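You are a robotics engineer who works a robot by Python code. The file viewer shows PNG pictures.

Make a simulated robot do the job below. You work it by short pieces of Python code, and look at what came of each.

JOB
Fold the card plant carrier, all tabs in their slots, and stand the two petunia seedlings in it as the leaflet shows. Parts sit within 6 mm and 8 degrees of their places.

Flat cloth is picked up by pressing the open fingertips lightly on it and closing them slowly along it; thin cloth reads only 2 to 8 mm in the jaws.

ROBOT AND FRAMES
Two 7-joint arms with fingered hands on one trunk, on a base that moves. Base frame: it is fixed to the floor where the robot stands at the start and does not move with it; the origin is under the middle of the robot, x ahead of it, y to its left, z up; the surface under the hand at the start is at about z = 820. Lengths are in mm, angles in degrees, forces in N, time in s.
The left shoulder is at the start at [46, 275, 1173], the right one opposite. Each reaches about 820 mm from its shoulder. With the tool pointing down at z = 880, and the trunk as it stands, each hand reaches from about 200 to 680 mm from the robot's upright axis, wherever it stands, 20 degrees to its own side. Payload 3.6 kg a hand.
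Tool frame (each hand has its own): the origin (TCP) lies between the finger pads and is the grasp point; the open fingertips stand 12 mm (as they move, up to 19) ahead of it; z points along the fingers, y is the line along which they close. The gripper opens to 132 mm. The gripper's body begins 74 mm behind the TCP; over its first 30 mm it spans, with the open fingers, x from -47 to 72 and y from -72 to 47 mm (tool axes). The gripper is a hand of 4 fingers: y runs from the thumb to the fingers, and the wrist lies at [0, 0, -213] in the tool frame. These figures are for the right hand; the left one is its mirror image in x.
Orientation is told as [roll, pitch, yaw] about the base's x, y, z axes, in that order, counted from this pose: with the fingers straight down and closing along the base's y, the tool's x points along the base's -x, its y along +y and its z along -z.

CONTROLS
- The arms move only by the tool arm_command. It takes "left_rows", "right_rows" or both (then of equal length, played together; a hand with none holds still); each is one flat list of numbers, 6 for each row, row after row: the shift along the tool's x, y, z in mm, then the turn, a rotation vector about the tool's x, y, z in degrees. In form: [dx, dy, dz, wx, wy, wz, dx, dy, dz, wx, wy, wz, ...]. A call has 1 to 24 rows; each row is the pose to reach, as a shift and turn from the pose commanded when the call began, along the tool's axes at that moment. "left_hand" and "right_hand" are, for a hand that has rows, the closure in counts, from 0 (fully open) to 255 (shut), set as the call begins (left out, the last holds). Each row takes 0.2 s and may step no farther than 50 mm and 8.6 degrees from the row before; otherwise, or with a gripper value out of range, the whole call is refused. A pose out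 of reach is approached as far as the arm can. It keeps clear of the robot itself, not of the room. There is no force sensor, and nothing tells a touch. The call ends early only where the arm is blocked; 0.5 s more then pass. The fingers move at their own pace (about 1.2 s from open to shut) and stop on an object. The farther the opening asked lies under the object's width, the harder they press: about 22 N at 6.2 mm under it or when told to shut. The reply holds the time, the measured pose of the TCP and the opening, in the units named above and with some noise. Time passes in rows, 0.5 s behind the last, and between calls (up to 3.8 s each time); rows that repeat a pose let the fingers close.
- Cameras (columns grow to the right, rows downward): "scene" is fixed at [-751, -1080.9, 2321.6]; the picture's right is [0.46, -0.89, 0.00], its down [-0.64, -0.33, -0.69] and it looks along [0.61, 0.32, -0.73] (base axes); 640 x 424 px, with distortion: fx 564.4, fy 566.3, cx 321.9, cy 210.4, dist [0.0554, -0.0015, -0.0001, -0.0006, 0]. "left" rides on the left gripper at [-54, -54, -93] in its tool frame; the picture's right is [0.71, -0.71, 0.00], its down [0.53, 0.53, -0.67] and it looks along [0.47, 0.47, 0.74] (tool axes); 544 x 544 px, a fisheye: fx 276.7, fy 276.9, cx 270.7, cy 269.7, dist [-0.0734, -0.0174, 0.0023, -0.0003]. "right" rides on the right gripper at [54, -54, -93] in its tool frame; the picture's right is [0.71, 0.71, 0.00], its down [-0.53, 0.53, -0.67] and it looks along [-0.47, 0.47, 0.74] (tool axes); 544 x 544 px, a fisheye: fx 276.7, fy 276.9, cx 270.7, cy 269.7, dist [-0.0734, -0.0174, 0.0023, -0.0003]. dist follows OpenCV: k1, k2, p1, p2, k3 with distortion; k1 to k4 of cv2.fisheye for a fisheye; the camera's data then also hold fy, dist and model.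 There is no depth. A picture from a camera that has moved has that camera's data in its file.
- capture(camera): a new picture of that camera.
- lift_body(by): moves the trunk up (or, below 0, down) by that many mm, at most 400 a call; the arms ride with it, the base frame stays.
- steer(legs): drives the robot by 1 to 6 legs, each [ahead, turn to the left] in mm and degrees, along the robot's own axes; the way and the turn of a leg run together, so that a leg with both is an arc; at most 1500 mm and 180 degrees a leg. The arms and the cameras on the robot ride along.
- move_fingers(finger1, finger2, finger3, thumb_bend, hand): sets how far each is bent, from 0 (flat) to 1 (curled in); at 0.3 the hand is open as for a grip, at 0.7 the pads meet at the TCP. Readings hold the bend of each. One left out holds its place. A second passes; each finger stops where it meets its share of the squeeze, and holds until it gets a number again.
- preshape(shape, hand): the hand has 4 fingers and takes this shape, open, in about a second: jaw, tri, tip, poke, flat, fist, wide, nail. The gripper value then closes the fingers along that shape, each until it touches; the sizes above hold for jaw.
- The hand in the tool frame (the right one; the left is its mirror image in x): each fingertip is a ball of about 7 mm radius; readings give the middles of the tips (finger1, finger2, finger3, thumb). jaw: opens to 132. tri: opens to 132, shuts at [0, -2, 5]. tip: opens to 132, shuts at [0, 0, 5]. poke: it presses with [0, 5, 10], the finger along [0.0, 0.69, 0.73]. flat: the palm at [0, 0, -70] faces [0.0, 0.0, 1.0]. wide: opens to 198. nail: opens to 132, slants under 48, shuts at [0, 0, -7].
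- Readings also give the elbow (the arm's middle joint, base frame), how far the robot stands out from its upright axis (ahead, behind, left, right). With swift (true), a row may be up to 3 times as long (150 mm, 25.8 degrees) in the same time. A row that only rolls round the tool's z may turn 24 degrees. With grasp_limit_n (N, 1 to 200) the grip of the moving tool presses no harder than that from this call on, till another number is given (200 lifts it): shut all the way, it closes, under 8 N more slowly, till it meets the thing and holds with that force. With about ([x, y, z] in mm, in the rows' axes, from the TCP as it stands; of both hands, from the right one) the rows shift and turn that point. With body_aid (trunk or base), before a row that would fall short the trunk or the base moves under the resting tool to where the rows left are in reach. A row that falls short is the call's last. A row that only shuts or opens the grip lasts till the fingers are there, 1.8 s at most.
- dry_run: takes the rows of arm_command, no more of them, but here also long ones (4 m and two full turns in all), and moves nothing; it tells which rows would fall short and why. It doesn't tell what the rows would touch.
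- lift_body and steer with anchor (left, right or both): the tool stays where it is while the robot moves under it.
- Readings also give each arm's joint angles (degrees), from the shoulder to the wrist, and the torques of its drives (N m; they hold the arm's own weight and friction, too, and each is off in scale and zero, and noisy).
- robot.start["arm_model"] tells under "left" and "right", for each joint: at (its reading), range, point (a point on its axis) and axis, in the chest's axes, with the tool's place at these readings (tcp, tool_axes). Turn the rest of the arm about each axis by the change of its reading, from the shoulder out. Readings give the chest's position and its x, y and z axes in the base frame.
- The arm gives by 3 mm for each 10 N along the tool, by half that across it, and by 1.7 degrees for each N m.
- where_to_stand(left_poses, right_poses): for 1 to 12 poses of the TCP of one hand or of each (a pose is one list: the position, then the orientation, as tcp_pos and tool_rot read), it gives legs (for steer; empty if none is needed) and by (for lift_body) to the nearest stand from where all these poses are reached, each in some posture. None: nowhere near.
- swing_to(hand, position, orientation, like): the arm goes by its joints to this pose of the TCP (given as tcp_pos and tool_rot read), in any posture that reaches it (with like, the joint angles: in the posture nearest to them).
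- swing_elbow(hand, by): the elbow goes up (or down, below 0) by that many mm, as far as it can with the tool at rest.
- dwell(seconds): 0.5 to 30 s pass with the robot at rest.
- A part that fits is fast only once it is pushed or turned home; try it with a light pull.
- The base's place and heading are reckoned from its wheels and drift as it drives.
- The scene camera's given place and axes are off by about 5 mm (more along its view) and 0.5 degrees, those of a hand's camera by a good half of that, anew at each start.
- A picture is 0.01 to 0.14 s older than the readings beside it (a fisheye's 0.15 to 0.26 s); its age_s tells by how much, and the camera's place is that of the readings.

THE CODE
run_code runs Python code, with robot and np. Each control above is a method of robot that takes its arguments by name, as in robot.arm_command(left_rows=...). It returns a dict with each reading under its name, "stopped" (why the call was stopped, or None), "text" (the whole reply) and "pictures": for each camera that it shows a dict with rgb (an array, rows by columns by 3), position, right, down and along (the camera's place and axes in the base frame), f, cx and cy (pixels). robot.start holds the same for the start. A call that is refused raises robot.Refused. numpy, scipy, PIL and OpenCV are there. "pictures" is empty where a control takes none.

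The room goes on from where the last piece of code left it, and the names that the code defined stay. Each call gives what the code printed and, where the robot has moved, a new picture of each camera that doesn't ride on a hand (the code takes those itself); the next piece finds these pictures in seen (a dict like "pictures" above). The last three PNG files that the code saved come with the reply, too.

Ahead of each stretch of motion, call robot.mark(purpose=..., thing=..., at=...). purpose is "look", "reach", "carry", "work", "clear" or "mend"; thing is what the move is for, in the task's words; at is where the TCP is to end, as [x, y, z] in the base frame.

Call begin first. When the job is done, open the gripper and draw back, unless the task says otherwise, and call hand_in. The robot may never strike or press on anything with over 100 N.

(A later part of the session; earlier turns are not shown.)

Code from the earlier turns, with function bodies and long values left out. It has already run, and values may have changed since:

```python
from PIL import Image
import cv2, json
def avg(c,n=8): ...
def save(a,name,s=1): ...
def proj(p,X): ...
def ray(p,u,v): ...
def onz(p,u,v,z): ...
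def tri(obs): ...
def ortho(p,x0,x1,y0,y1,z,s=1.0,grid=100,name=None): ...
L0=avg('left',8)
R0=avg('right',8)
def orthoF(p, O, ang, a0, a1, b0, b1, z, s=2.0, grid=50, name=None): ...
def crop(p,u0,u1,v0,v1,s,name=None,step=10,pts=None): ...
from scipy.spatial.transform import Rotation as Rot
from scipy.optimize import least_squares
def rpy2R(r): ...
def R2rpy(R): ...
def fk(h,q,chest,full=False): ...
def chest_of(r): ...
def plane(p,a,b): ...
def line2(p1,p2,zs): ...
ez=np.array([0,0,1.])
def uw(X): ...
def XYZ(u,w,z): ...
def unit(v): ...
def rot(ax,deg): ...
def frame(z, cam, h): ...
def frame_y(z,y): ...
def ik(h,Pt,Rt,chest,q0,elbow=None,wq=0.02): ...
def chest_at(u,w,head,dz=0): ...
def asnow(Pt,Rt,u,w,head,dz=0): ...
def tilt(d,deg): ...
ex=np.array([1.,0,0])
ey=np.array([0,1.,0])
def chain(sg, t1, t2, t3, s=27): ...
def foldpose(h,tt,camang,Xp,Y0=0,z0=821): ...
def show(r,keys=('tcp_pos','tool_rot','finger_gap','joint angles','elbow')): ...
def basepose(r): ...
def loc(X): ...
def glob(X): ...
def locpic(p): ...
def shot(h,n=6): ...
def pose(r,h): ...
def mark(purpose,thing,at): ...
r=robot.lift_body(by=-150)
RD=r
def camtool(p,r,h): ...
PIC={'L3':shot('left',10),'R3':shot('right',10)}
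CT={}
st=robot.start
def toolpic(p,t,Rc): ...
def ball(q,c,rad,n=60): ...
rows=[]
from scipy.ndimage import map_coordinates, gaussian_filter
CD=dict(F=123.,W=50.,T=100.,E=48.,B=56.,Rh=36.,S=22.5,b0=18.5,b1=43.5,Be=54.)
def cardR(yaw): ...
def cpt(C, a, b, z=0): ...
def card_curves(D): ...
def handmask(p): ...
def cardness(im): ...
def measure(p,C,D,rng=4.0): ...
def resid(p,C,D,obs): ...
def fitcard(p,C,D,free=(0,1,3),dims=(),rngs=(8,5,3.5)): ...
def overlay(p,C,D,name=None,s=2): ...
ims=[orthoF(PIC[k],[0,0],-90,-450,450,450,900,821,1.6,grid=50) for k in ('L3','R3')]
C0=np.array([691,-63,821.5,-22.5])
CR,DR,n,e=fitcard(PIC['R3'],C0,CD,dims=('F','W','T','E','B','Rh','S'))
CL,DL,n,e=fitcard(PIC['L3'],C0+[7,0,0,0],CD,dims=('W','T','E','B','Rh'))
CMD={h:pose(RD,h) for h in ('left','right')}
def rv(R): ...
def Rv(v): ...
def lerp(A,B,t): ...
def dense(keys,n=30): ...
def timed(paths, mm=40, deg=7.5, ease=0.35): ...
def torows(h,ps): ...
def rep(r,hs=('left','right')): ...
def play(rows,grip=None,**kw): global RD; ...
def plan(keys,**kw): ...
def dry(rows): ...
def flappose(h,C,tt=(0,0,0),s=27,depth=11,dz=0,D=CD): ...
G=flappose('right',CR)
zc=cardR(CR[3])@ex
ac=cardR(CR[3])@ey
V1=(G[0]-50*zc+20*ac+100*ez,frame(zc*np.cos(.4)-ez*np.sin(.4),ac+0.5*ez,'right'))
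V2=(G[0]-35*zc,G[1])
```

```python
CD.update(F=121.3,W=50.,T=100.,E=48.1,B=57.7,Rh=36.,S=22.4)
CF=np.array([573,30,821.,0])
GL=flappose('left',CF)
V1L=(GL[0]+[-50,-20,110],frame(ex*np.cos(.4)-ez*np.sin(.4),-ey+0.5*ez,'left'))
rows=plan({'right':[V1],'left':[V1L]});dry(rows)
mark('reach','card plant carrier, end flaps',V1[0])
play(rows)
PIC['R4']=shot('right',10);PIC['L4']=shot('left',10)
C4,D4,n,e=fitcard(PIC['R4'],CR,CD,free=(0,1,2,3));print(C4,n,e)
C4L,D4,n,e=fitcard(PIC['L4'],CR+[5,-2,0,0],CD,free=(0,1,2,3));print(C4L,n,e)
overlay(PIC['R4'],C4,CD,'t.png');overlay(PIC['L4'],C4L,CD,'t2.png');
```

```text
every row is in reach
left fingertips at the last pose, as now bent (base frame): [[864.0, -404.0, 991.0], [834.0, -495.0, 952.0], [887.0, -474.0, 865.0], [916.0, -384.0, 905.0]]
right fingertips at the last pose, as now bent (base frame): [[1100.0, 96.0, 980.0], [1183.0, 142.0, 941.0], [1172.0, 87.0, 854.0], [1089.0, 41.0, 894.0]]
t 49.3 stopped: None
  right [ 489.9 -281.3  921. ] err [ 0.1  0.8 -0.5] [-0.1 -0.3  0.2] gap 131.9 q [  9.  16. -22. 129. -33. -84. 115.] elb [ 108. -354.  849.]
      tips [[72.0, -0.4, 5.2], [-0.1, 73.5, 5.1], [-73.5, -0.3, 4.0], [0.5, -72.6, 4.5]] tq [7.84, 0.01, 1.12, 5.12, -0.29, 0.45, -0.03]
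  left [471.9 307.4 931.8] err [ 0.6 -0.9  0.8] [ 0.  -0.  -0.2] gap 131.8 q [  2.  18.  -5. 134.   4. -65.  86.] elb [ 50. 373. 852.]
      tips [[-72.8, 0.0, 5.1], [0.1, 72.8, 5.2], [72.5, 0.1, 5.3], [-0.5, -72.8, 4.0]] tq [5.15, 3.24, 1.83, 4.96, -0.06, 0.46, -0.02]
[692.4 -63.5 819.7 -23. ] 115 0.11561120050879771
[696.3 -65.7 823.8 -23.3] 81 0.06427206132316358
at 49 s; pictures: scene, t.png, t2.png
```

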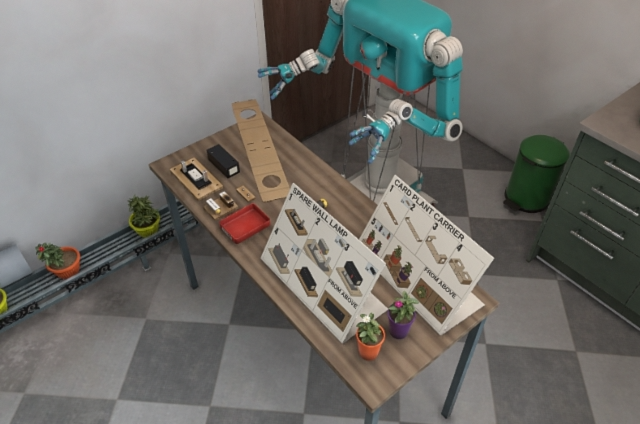

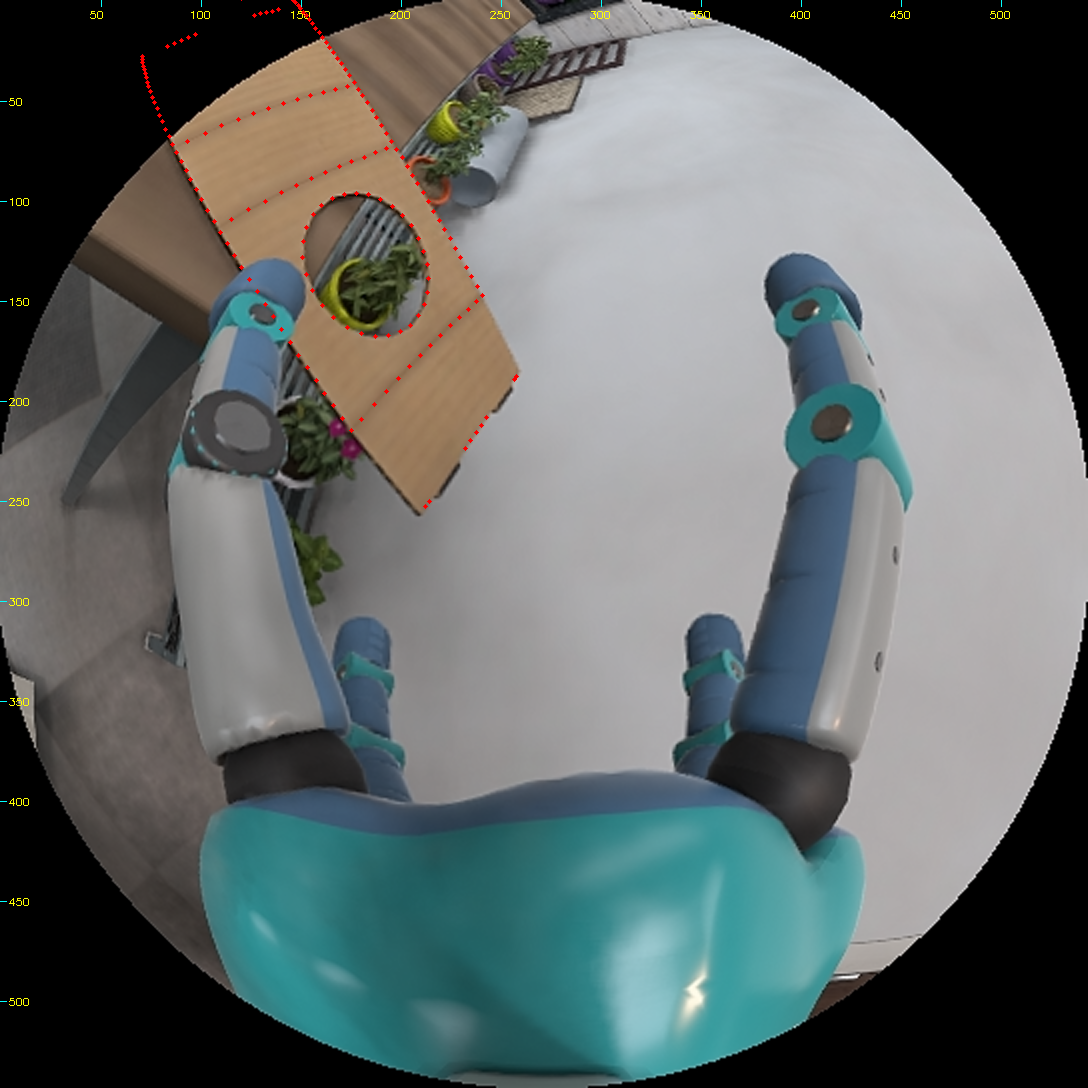

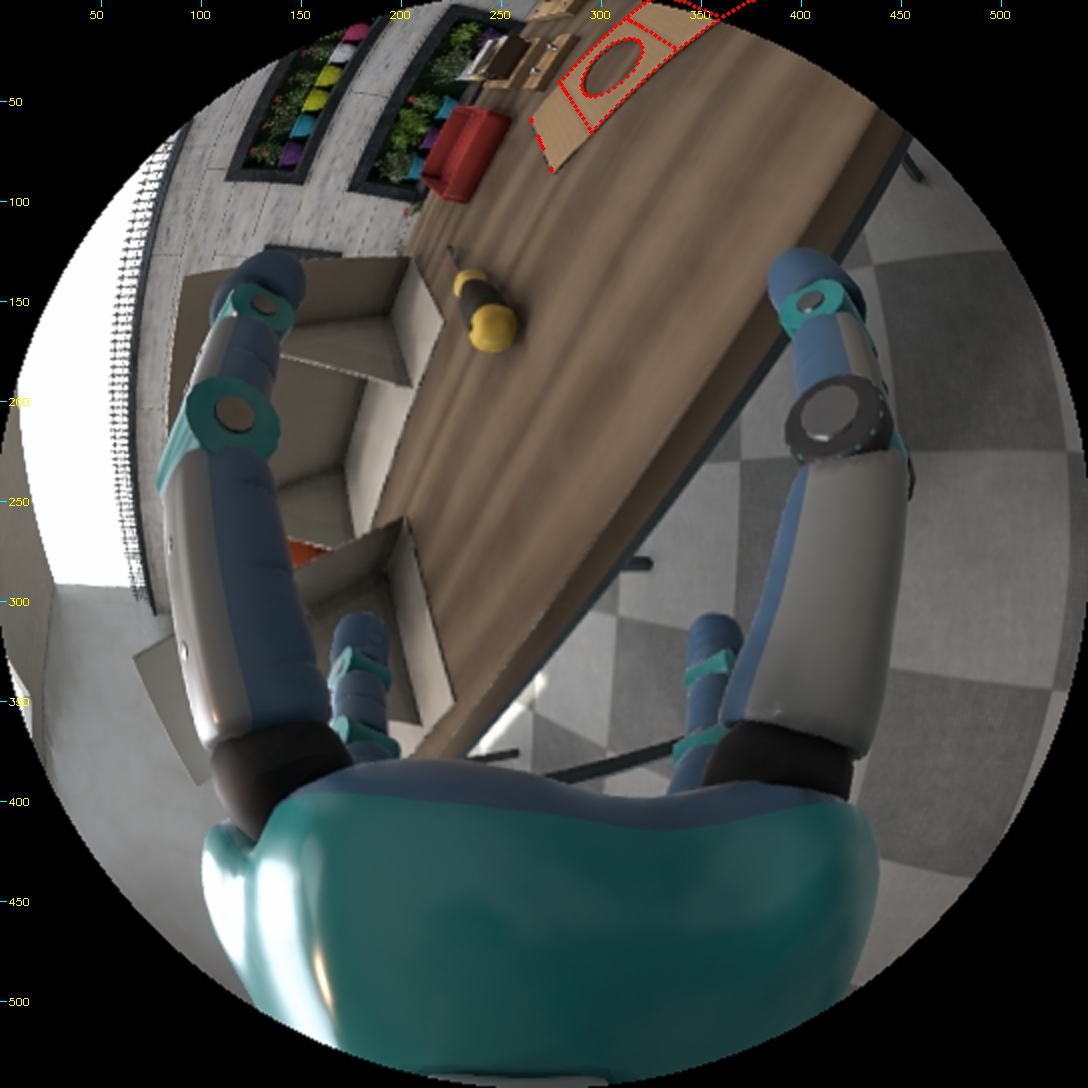

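```python
PIC['R4']=shot('right',10)
C4,D4,n,e=fitcard(PIC['R4'],C4,CD,free=(0,1,2,3));print(C4,n,e)
CG=C4.copy();CG[2]=820.
G=flappose('right',CG);zc=cardR(CG[3])@ex;ac=cardR(CG[3])@ey
V2=(G[0]-25*zc,G[1])
mark('reach','card plant carrier, right end flap',G[0])
play(plan({'right':[(V2[0]-12*zc+15*ez,lerp(CMD['right'],V2,0.85)[1]),V2]},mm=25,deg=6),grip={'right':170})
PIC['R5']=shot('right',10);overlay(PIC['R5'],CG+[0,0,1,0],CD,'t.png');
```

```text
[692.4 -63.5 819.7 -23. ] 114 0.12959934100104714
t 51.4 stopped: None
  right [ 505.8 -307.9  817.4] err [ 0.7  0.1 -2.6] [-0.2 -0.5 -0.1] gap 40.9 q [  3.  24. -34. 100. -71. -62. 138.] elb [  78. -396.  857.]
      tips [[19.2, -0.2, 2.1], [0.2, 19.6, 2.7], [-20.4, 0.1, 2.2], [-0.1, -24.6, 3.4]] tq [6.55, 1.16, 1.82, 5.5, -0.48, -0.27, -0.01]
at 51 s; pictures: scene, t.png
```

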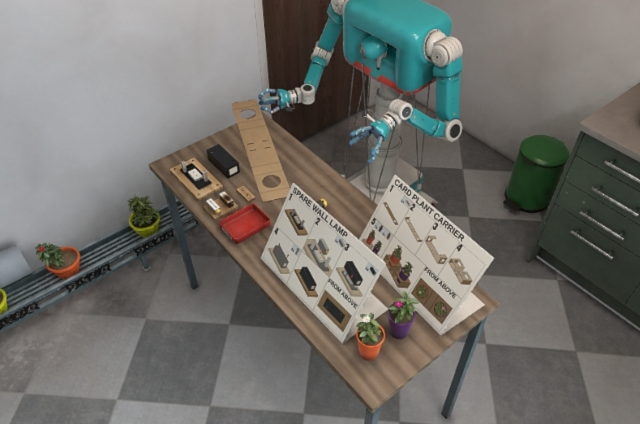

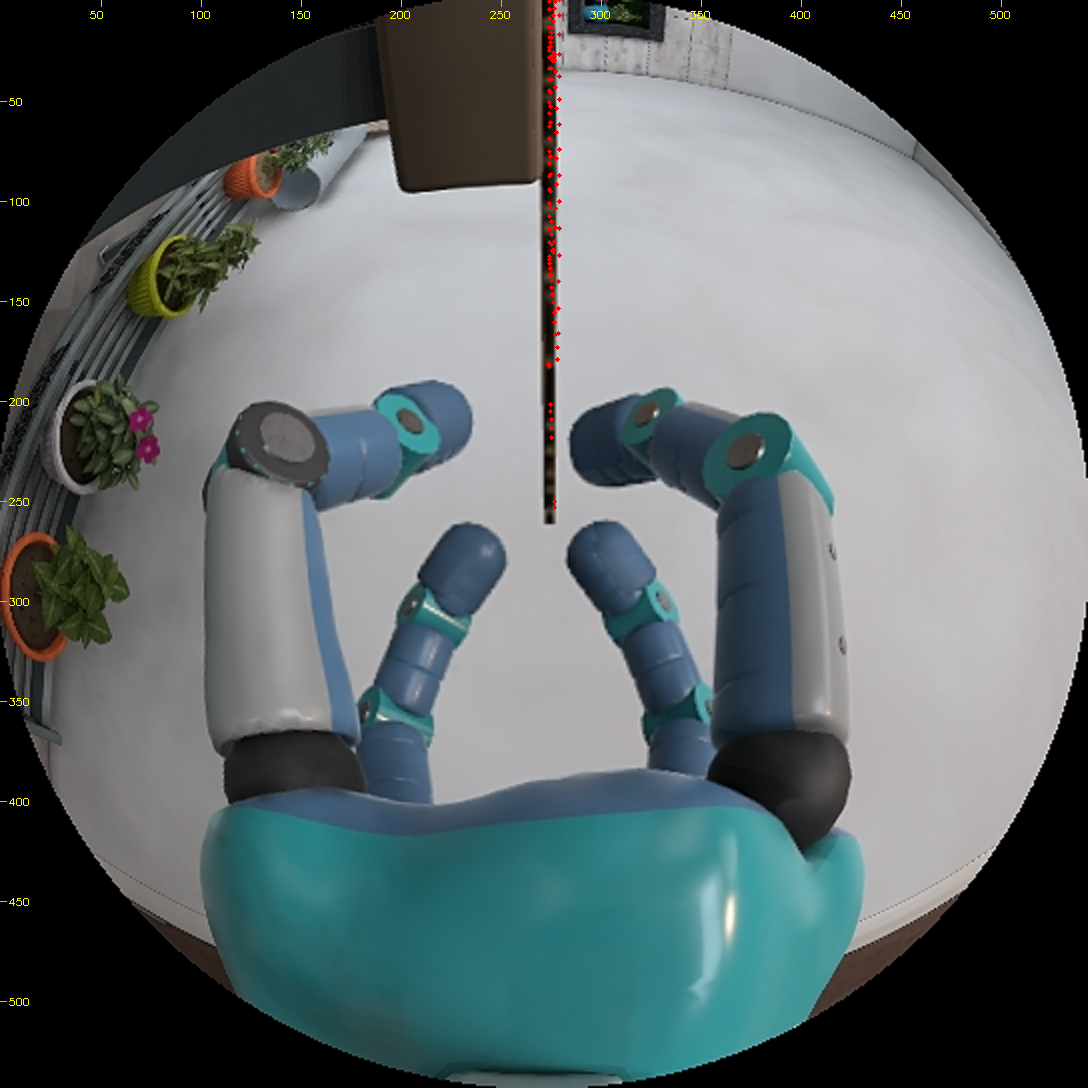

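```python
p=shot('right',10);print(np.abs(p['rgb']-PIC['R5']['rgb']).mean(),p['position'],PIC['R5']['position'])
PIC['R5']=p
crop(p,180,360,150,330,6,'t.png')
g=p['rgb'].mean(-1)
for v in (100,130,160,190,220,245):
    row=g[v-4:v+5,255:295].mean(0);bg=np.linspace(row[:5].mean(),row[-5:].mean(),40);d=(bg-row)/(bg-row.min())
    print(v,round(255+(d@np.arange(40))/d.sum(),2),round(d.sum(),2),np.linalg.norm(onz(p,274,v,0)*0+0))
print(camtool(p,RD,'right'))
```

```text
2.615560909566032 [ 448.2 -202.5  817. ] [ 448.2 -202.5  817. ]
100 273.84 7.11 0.0
130 274.01 6.84 0.0
160 273.8 6.41 0.0
190 273.94 5.73 0.0
220 269.49 -3.82 0.0
245 273.88 5.18 0.0
(array([ 52.9, -52.3, -94.3]), array([[ 0.7, -0.5, -0.5],
       [ 0.7,  0.5,  0.5],
       [ 0. , -0.7,  0.7]]))
at 51 s; pictures: t.png
```

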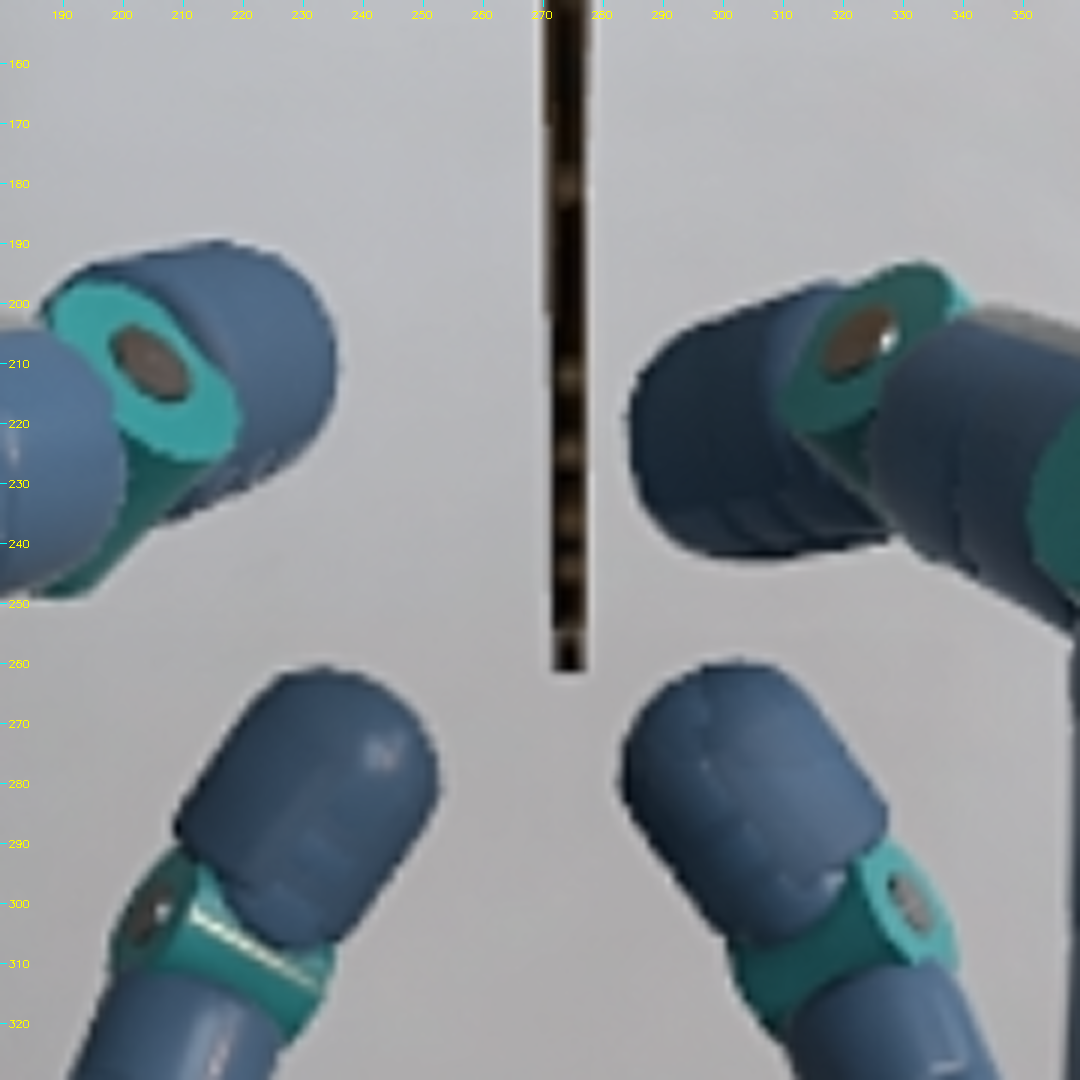

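```python
np.set_printoptions(precision=2,suppress=True,linewidth=150)
p=shot('left',6);q=PIC['L4']
print(p['position'],q['position'],p['along']*57.3,q['along']*57.3,pose(RD,'left')[0],CMD['left'][0])
f=lambda p:cv2.cvtColor(p['rgb'].astype(np.float32),cv2.COLOR_RGB2GRAY)[20:240,160:370]
print(cv2.phaseCorrelate(f(p),f(q)))
print(RD['chest position'],RD['chest axes'],RD['robot x, y, heading'])
for h in ('left','right'):
    P_,R_=fk(h,RD[h+'_joint angles'],chest_of(RD));print(loc(P_),pose(RD,h)[0])
```

```text
[398.53 238.05 997.5 ] [398.49 237.92 997.4 ] [ 33.14  34.67 -31.36] [ 33.14  34.67 -31.36] [471.93 307.36 931.9 ] [471.3 308.3 931. ]
((0.05901474936148077, 0.4431678960842049), 1.0058377395441502)
[1432.7, -384.4, 1146.9] [[-0.9024, 0.4298, -0.0294], [-0.43, -0.9028, 0.0], [-0.0265, 0.0126, 0.9996]] [1440.4, -387.1, 154.6]
[471.2  307.71 932.64] [471.93 307.36 931.9 ]
[ 505.01 -306.93  819.49] [ 505.78 -307.92  817.4 ]
at 51 s; pictures: none, as the robot has not moved
```

```python
def resync(h):
    CMD[h]=pose(RD,h)
P_,R_=CMD['right']
tgt=(P_+29*zc+3.0*ez,rot(ey,0.3)@R_)
play({'right':[lerp(CMD['right'],(P_+8*zc+3*ez,tgt[1]),1),(P_+20*zc+3*ez,tgt[1]),tgt]})
play({'right':[tgt]*3},grip={'right':255})
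print(RD['right_bend'])
PIC['R6']=shot('right',6);crop(PIC['R6'],150,390,60,380,3,'t.png');
```

```text
t 52.4 stopped: None
  right [ 532.56 -318.98  821.2 ] err [ 0.75  0.39 -1.8 ] [ 0.18 -0.14  0.13] gap 42.6 q [  6.  25. -32.  97. -68. -59. 138.] elb [  97. -396.  863.]
      tips [[28.1, -0.6, 4.5], [0.6, 27.7, 6.2], [-29.1, 0.5, 5.2], [-0.2, -28.7, 5.7]] tq [7.05, 1.86, 2.0, 5.55, -0.42, -0.08, -0.02]
t 54.7 stopped: None
  right [ 532.47 -319.02  821.  ] err [ 0.66  0.34 -2.  ] [ 0.12 -0.27 -0.01] gap 1.6 q [  6.  25. -32.  97. -68. -59. 138.] elb [  97. -396.  863.]
      tips [[9.8, 0.3, 4.2], [0.1, 9.0, 4.7], [-5.9, -0.3, 5.1], [0.7, -5.7, 5.0]] tq [7.89, 1.21, 1.61, 5.11, -0.49, 0.01, 0.05]
[0.7, 0.69, 0.7, 0.7]
at 55 s; pictures: scene, t.png
```

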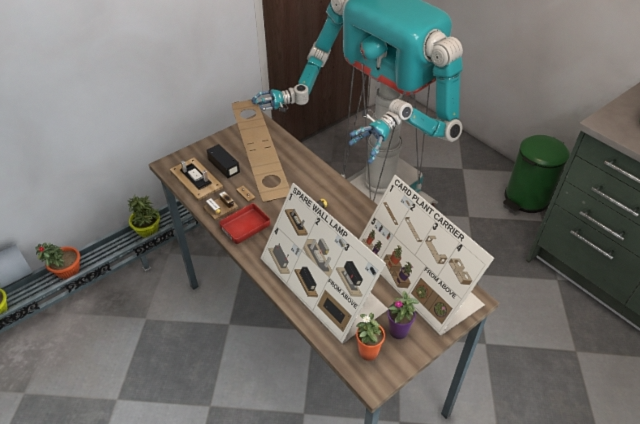

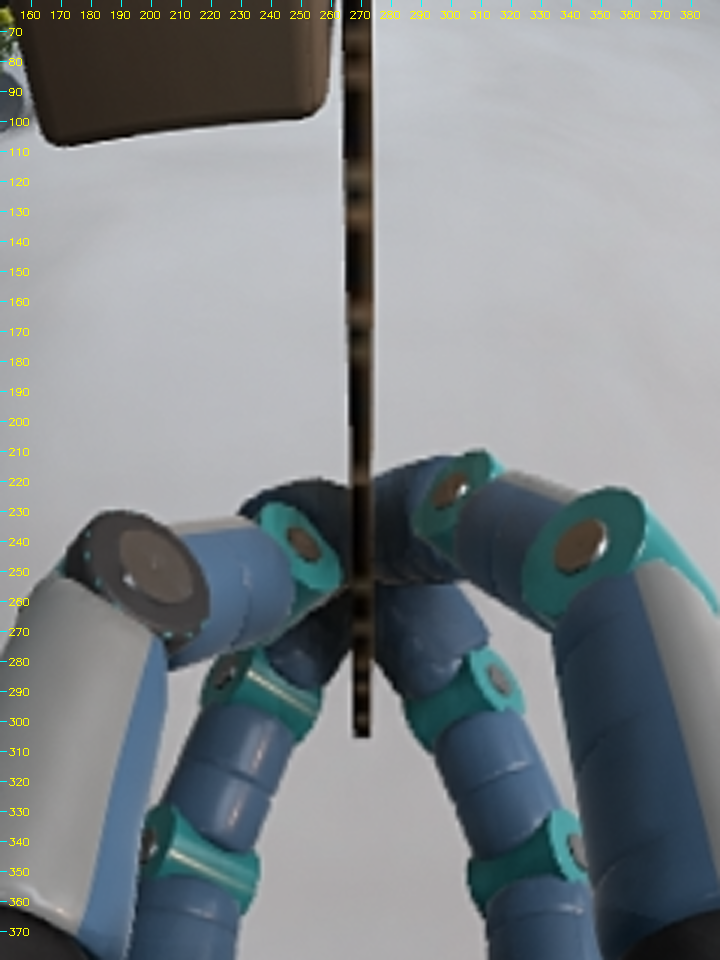

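```python
a=orthoF(PIC['R4'],[0,0],-90,120,320,500,700,817,3,grid=20);b=orthoF(PIC['L4'],[0,0],-90,-420,-120,500,700,821,3,grid=20)
Image.fromarray(np.hstack([a,b])).save('edge.png')
def rigid(A,C0,C1):
    Rr=rot(ez,C1[3]-C0[3]);c0=np.r_[C0[:2],0];c1=np.r_[C1[:2],0]
    return c1+Rr@(A[0]-c0),Rr@A[1]
CF=np.array([570.5,30,821.,0])
T=rigid(CMD['right'],CG,CF);print(T[0])
mid=lerp(CMD['right'],T,0.6);mid=(mid[0]+[-3,-10,0],mid[1])
rows=plan({'right':[mid,T]},mm=12,deg=2.2)
mark('carry','card plant carrier blank',T[0])
play(rows)
```

```text
[ 522.8 -268.3  823. ]
t 57.9 stopped: None
  right [ 524.49 -268.26  821.1 ] err [ 1.69  0.04 -1.9 ] [ 0.02 -0.35 -0.17] gap 1.7 q [  5.  34. -37. 102. -69. -42. 146.] elb [  88. -441.  882.]
      tips [[9.8, 0.3, 4.2], [0.1, 9.0, 4.7], [-5.9, -0.3, 5.1], [0.7, -5.7, 5.0]] tq [6.68, 2.37, 2.44, 4.77, -0.34, -0.07, 0.01]
at 58 s; pictures: scene, edge.png
```

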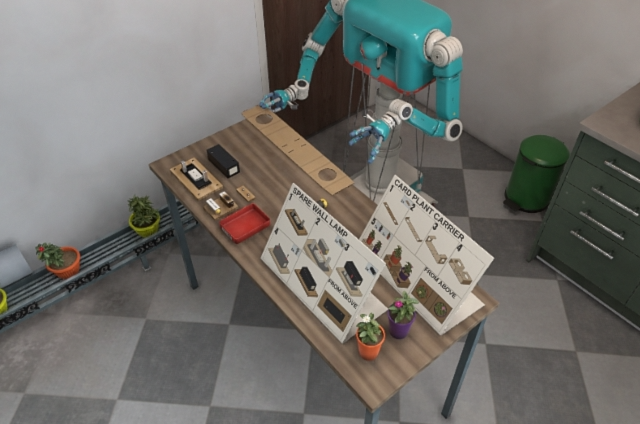

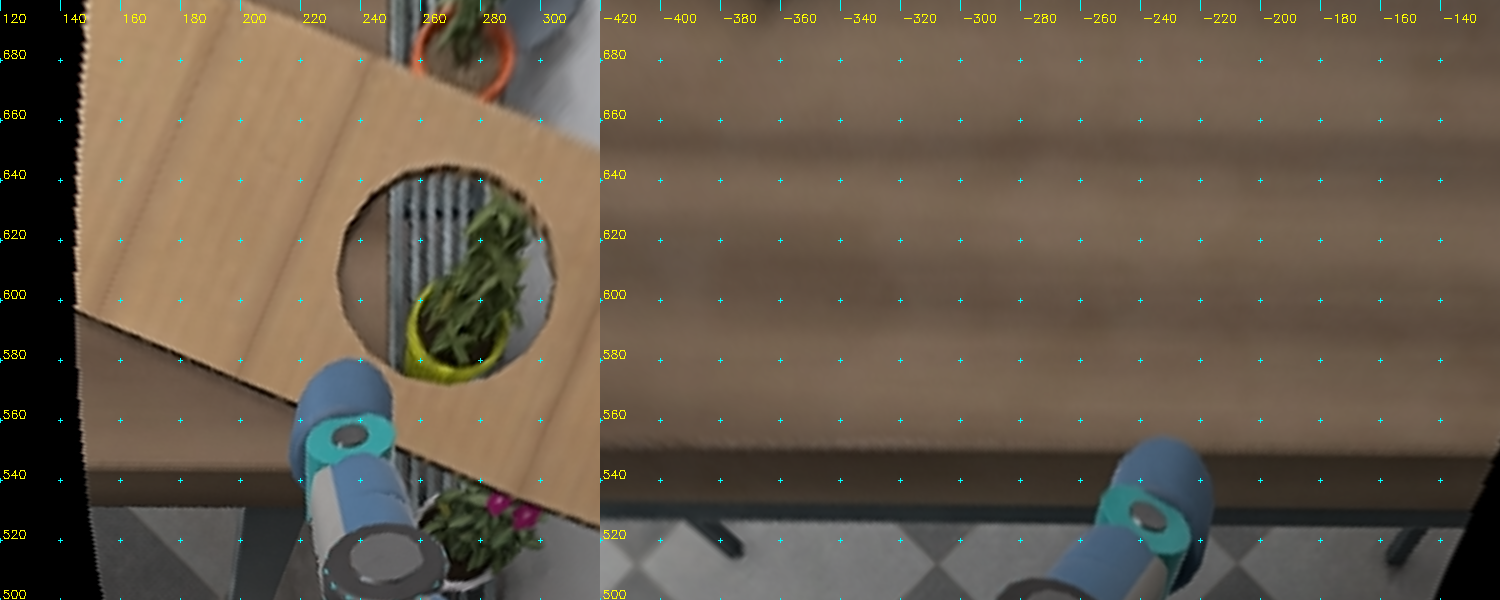

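```python
PIC['L7']=shot('left',8);PIC['R7']=shot('right',8)
orthoF(PIC['L7'],[0,0],-90,-420,-20,470,700,824,3,grid=20,name='t.png')
save(np.hstack([PIC['L7']['rgb'],PIC['R7']['rgb']]),'h.png',1.5)
```

```text
at 58 s; pictures: t.png, h.png
```

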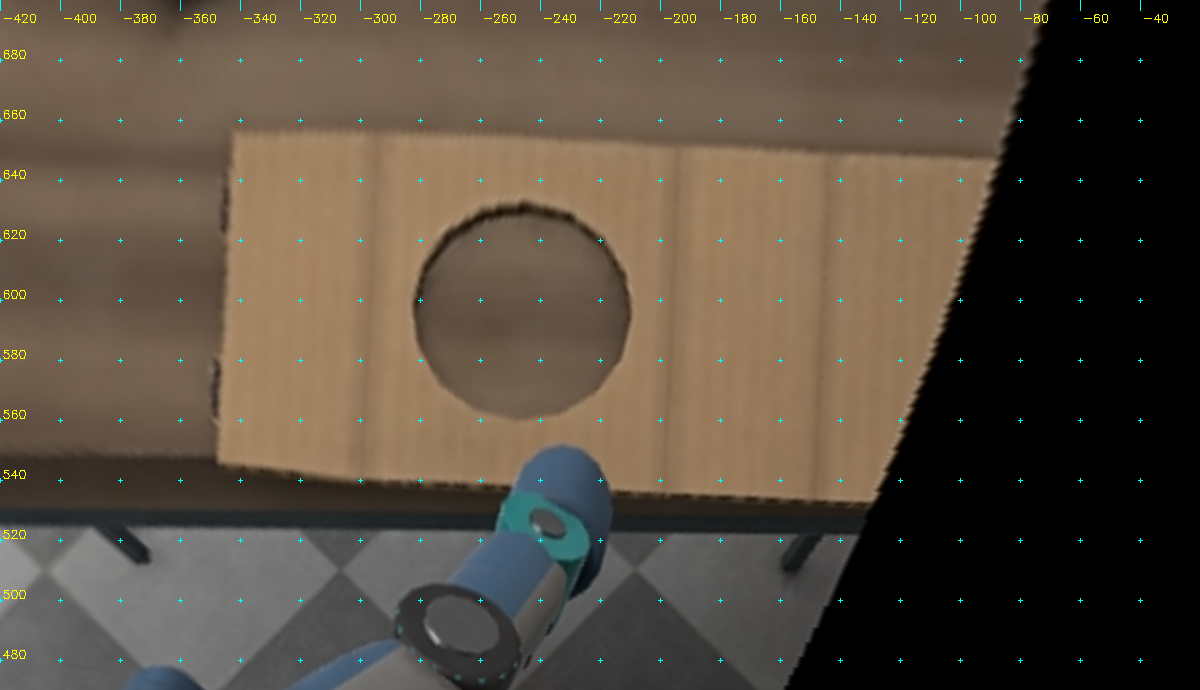

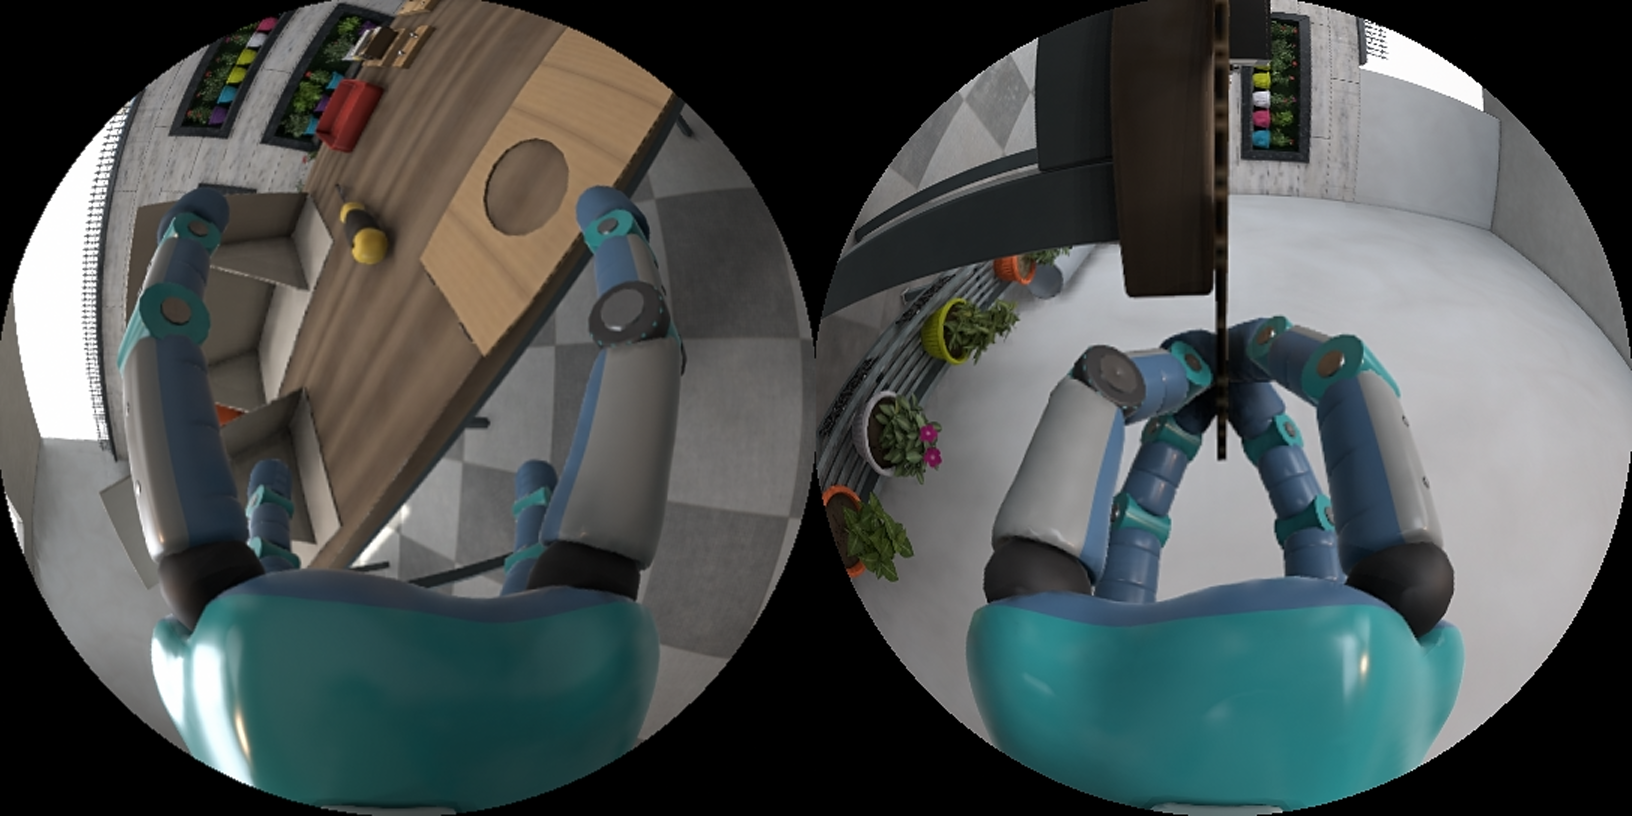

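```python
C7,D7,n,e=fitcard(PIC['L7'],[589,26,824,-2.2],CD,free=(0,1,2,3));print(C7,n,e)
P_,R_=CMD['right']
play(plan({'right':[(P_,rot(ez,2.3)@R_)]},deg=1.2))
```

```text
[584.43  25.34 824.97  -2.73] 128 0.09805815864565515
t 59.2 stopped: None
  right [ 525.32 -269.4   821.4 ] err [ 2.52 -1.1  -1.6 ] [ 0.13 -0.34  0.13] gap 1.7 q [  4.  36. -37. 102. -70. -39. 148.] elb [  87. -452.  888.]
      tips [[9.8, 0.3, 4.2], [0.1, 9.0, 4.7], [-5.9, -0.3, 5.1], [0.7, -5.7, 5.0]] tq [5.98, 2.71, 2.54, 5.05, -0.3, -0.2, 0.0]
at 59 s; pictures: scene
```

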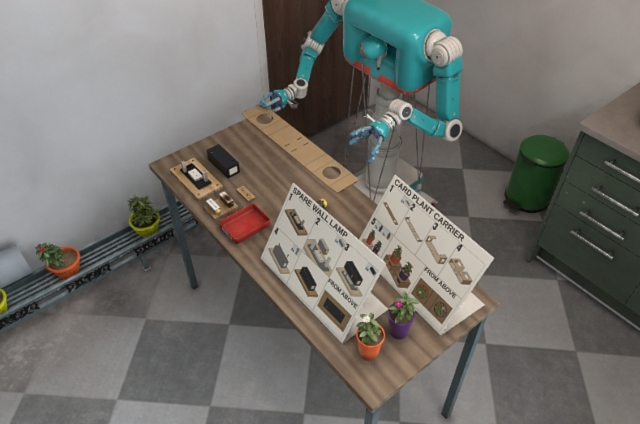

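```python
PIC['L8']=shot('left',8)
C8,D8,n,e=fitcard(PIC['L8'],[577,27,824,0],CD,free=(0,1,2,3),rngs=(12,8,5,3.5));print(C8,n,e)
C8b,D8,n,e=fitcard(PIC['L8'],C8,CD,free=(0,1,3),dims=('W','T','E','B'));print(C8b,D8,n,e)
orthoF(PIC['L8'],[0,0],-90,-420,-20,470,700,C8[2],3,grid=20,name='t.png');
```

```text
[574.23  28.15 825.09  -0.65] 120 0.09688074133975519
[574.22  28.01 825.09  -0.65] {'F': 121.3, 'W': np.float64(50.103650271606256), 'T': np.float64(100.13121467720195), 'E': np.float64(48.05922324984948), 'B': np.float64(57.69922148851833), 'Rh': 36.0, 'S': 22.4, 'b0': 18.5, 'b1': 43.5, 'Be': 54.0} 120 0.09847524205308952
at 59 s; pictures: t.png
```

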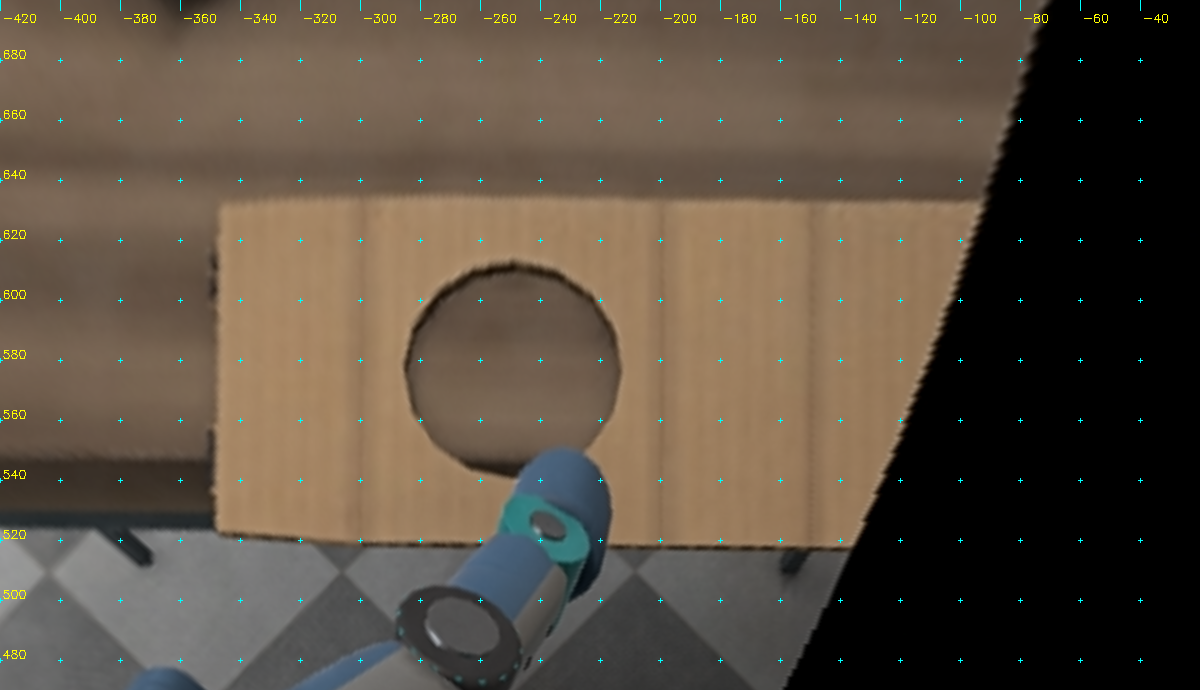

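```python
CF=np.array([574.2,28.1,822.,-0.65])
GL=flappose('left',CF,depth=14);zc=cardR(CF[3])@ex;ac=cardR(CF[3])@ey
V2=(GL[0]-28*zc,GL[1]);print(GL[0])
rows=plan({'left':[(V2[0]-12*zc+15*ez,lerp(CMD['left'],V2,0.85)[1]),V2]},mm=25,deg=6)
mark('reach','card plant carrier, left end flap',GL[0])
play(rows,grip={'left':170})
def cardcol(p,vs=(100,130,160)):
    g=p['rgb'].mean(-1)
    for v in vs: print(v,np.round(g[v-4:v+5,255:290].mean(0)).astype(int))
PIC['L9']=shot('left',8);crop(PIC['L9'],150,390,60,380,3,'t.png');print(PIC['L9']['position'])
```

```text
[528.89 326.93 822.  ]
t 61.3 stopped: None
  left [499.99 326.17 821.  ] err [-0.9  -1.08 -1.  ] [ 0.1  -0.    0.05] gap 43.1 q [ -6.  10.  -4. 101. -20.  -3.  75.] elb [ -1. 333. 838.]
      tips [[-22.6, -0.7, 3.2], [-0.1, 23.4, 3.4], [22.4, -0.2, 3.1], [-0.2, -26.1, 3.3]] tq [3.99, 3.26, 0.93, 6.31, 0.15, 0.37, 0.01]
[407.55 250.3  820.8 ]
at 61 s; pictures: scene, t.png
```

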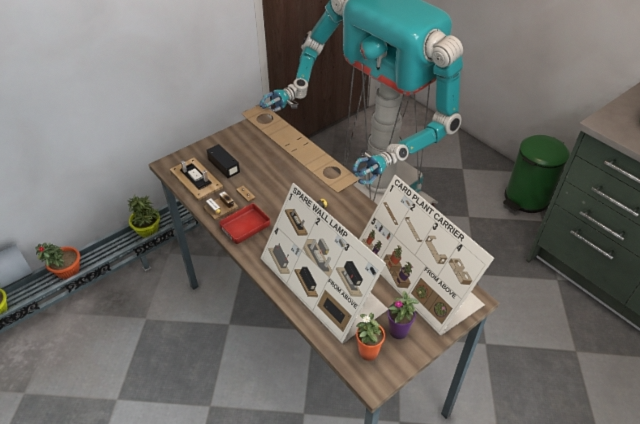

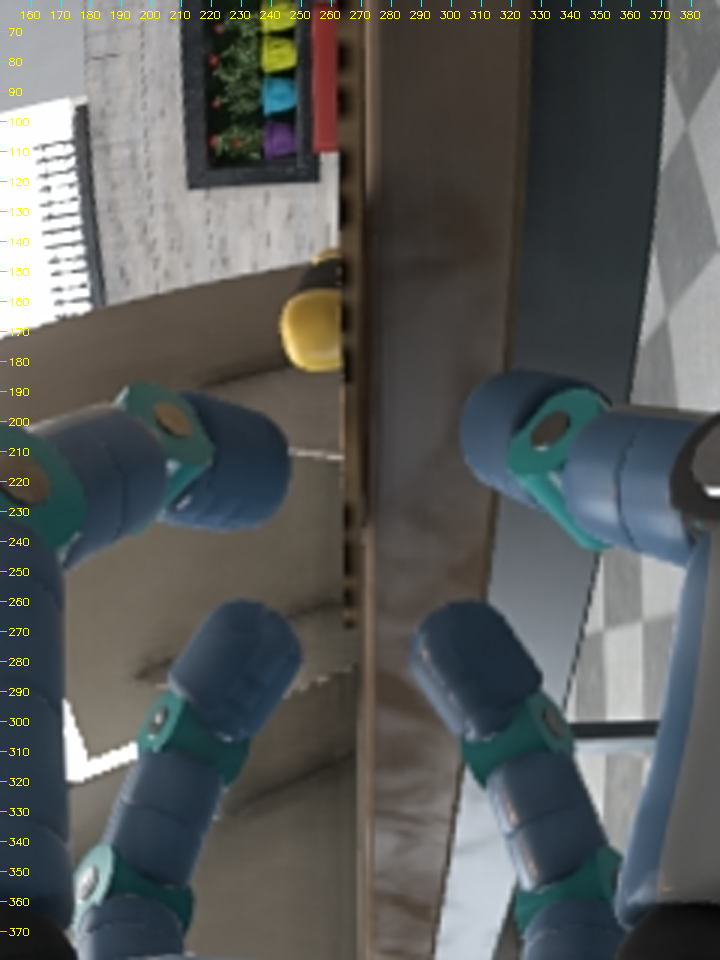

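```python
RD=robot.swing_elbow(hand='left',by=55);rep(RD,['left'])
def about(A,pt,axis,deg):
    Rr=rot(axis,deg);return pt+Rr@(A[0]-pt),Rr@A[1]
def chainpose(h,G0,C,tt,hz=0.0,D=CD):
    # G0: hand pose when the card C lies flat; hz: hinge height over the card's mid-plane
    sg=1 if h=='left' else -1;ax=sg*cardR(C[3])@ex;A=G0
    for a,t in zip((D['F']+D['W']+D['T'],D['F']+D['W'],D['F']),tt[::-1]): A=about(A,cpt(C,sg*a,0,hz),ax,t)
    return A
GL0=(CMD['left'][0]+28*zc+0.8*ez,CMD['left'][1])
sq=[(0,0,0),(0,0,60),(0,0,120),(0,0,90),(0,55,90),(0,115,90),(0,90,90),(45,90,90),(90,90,90)]
for h,G0 in (('left',GL0),('right',CMD['right'])):
    print(robot.dry_run(**{h+'_rows':torows(h,[chainpose(h,G0,CF,t) for t in sq])})['text'])
PIC['L9']=shot('left',8);crop(PIC['L9'],150,390,60,380,3,'t.png');print(PIC['L9']['position'])
```

```text
t 63.3 stopped: None
  left [500.39 326.27 821.1 ] err [-0.5  -0.98 -0.9 ] [0.   0.07 0.18] gap 43.8 q [  2.  37. -31. 101. -73. -31. 152.] elb [ 38. 457. 890.]
      tips [[-28.8, 0.0, 5.0], [-0.1, 29.4, 6.3], [29.0, -0.4, 4.9], [0.4, -27.9, 4.6]] tq [4.66, 5.43, 3.69, 4.91, -0.15, -0.17, -0.06]
left hand would fall short: row 6, 7, 8, 9 (row 6: the arm would meet the robot's body; short by 20.0 mm and 59.0 degrees; another posture of the arm reaches the last pose; with body_aid the robot looks for a place from which the rows are in reach)
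left fingertips at the last pose, as now bent (base frame): [[938.0, -204.0, 864.0], [937.0, -204.0, 823.0], [957.0, -168.0, 823.0], [957.0, -169.0, 864.0]]
right hand would fall short: row 6, 7, 8, 9 (row 6: the arm would meet the robot's body; short by 29.0 mm and 84.0 degrees; another posture of the arm reaches the last pose; with body_aid the robot looks for a place from which the rows are in reach)
right fingertips at the last pose, as now bent (base frame): [[971.0, -143.0, 851.0], [970.0, -142.0, 838.0], [965.0, -151.0, 840.0], [966.0, -151.0, 848.0]]
[408.13 250.27 821.1 ]
at 63 s; pictures: scene, t.png
```

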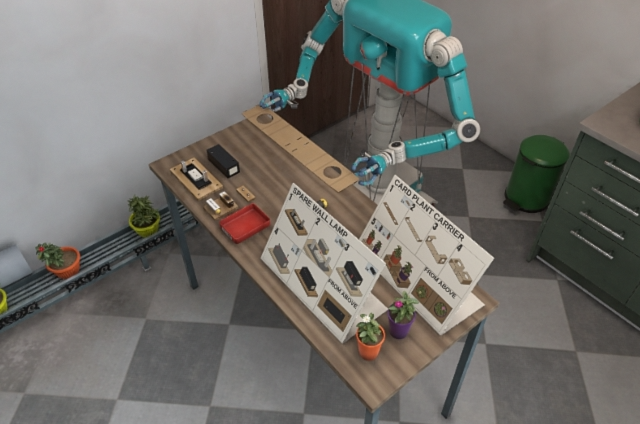

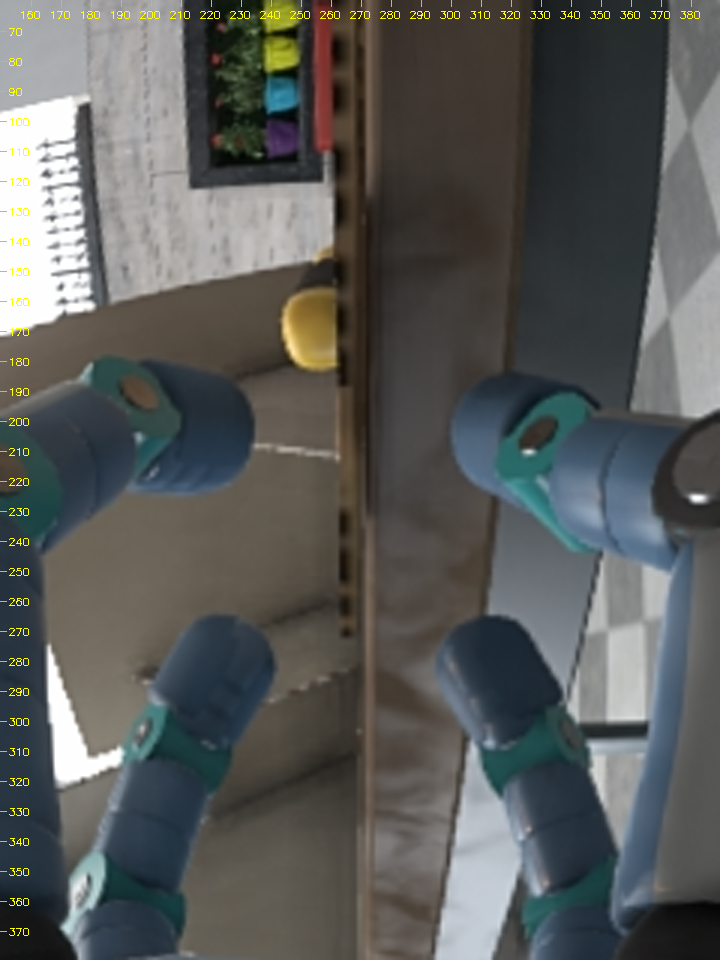

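```python
def torows(h,ps):
    P0,R0_=CMD[h];out=[];prev=np.zeros(3)
    for P_,R_ in ps:
        v=rv(R0_.T@R_);n=np.linalg.norm(v)
        if n>1:
            v2=v*(n-360)/n
            if np.linalg.norm(v2-prev)<np.linalg.norm(v-prev): v=v2
        prev=v;out+=[round(float(x),3) for x in np.r_[R0_.T@(P_-P0),v]]
    return out
ok=True
for h,G0 in (('left',GL0),('right',CMD['right'])):
    t=robot.dry_run(**{h+'_rows':torows(h,[chainpose(h,G0,CF,t) for t in sq])})['text'];print(t);ok&=t.startswith('every')
p=shot('left',8);a=crop(PIC['L9'],230,310,200,320,6);b=crop(p,230,310,200,320,6);Image.fromarray(np.hstack([a,b])).save('t.png')
if ok:
    P_,R_=CMD['left'];tgt=(P_+27*zc+1.0*ez,R_)
    play({'left':[(P_+8*zc+1.0*ez,R_),(P_+19*zc+1.0*ez,R_),tgt]})
    play({'left':[tgt]*2},grip={'left':255})
    PIC['L10']=shot('left',6);PIC['R10']=shot('right',6)
    Image.fromarray(np.hstack([crop(PIC['L10'],150,390,0,380,3),crop(PIC['R10'],150,390,0,380,3)])).save('h.png')
```

```text
every row is in reach
left fingertips at the last pose, as now bent (base frame): [[938.0, -204.0, 864.0], [937.0, -204.0, 823.0], [957.0, -168.0, 823.0], [957.0, -169.0, 864.0]]
every row is in reach
right fingertips at the last pose, as now bent (base frame): [[971.0, -143.0, 851.0], [970.0, -142.0, 838.0], [965.0, -151.0, 840.0], [966.0, -151.0, 848.0]]
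t 64.4 stopped: None
  left [528.4  325.94 822.5 ] err [ 0.51 -1.   -0.5 ] [0.   0.07 0.18] gap 43.8 q [  6.  36. -32.  97. -71. -30. 151.] elb [ 61. 457. 887.]
      tips [[-28.8, 0.0, 5.0], [-0.1, 29.4, 6.3], [29.0, -0.4, 4.9], [0.4, -27.9, 4.6]] tq [6.09, 5.48, 3.45, 4.82, -0.14, -0.25, -0.07]
t 66.5 stopped: None
  left [528.36 325.8  822.6 ] err [ 0.47 -1.14 -0.4 ] [0.   0.07 0.18] gap 4.1 q [  6.  36. -32.  97. -71. -30. 151.] elb [ 61. 457. 887.]
      tips [[-7.1, 0.4, 3.9], [-0.1, 6.7, 5.1], [7.6, -0.1, 5.1], [-0.5, -7.5, 4.1]] tq [6.1, 5.44, 3.5, 4.88, -0.32, -0.32, 0.02]
at 66 s; pictures: scene, t.png, h.png
```

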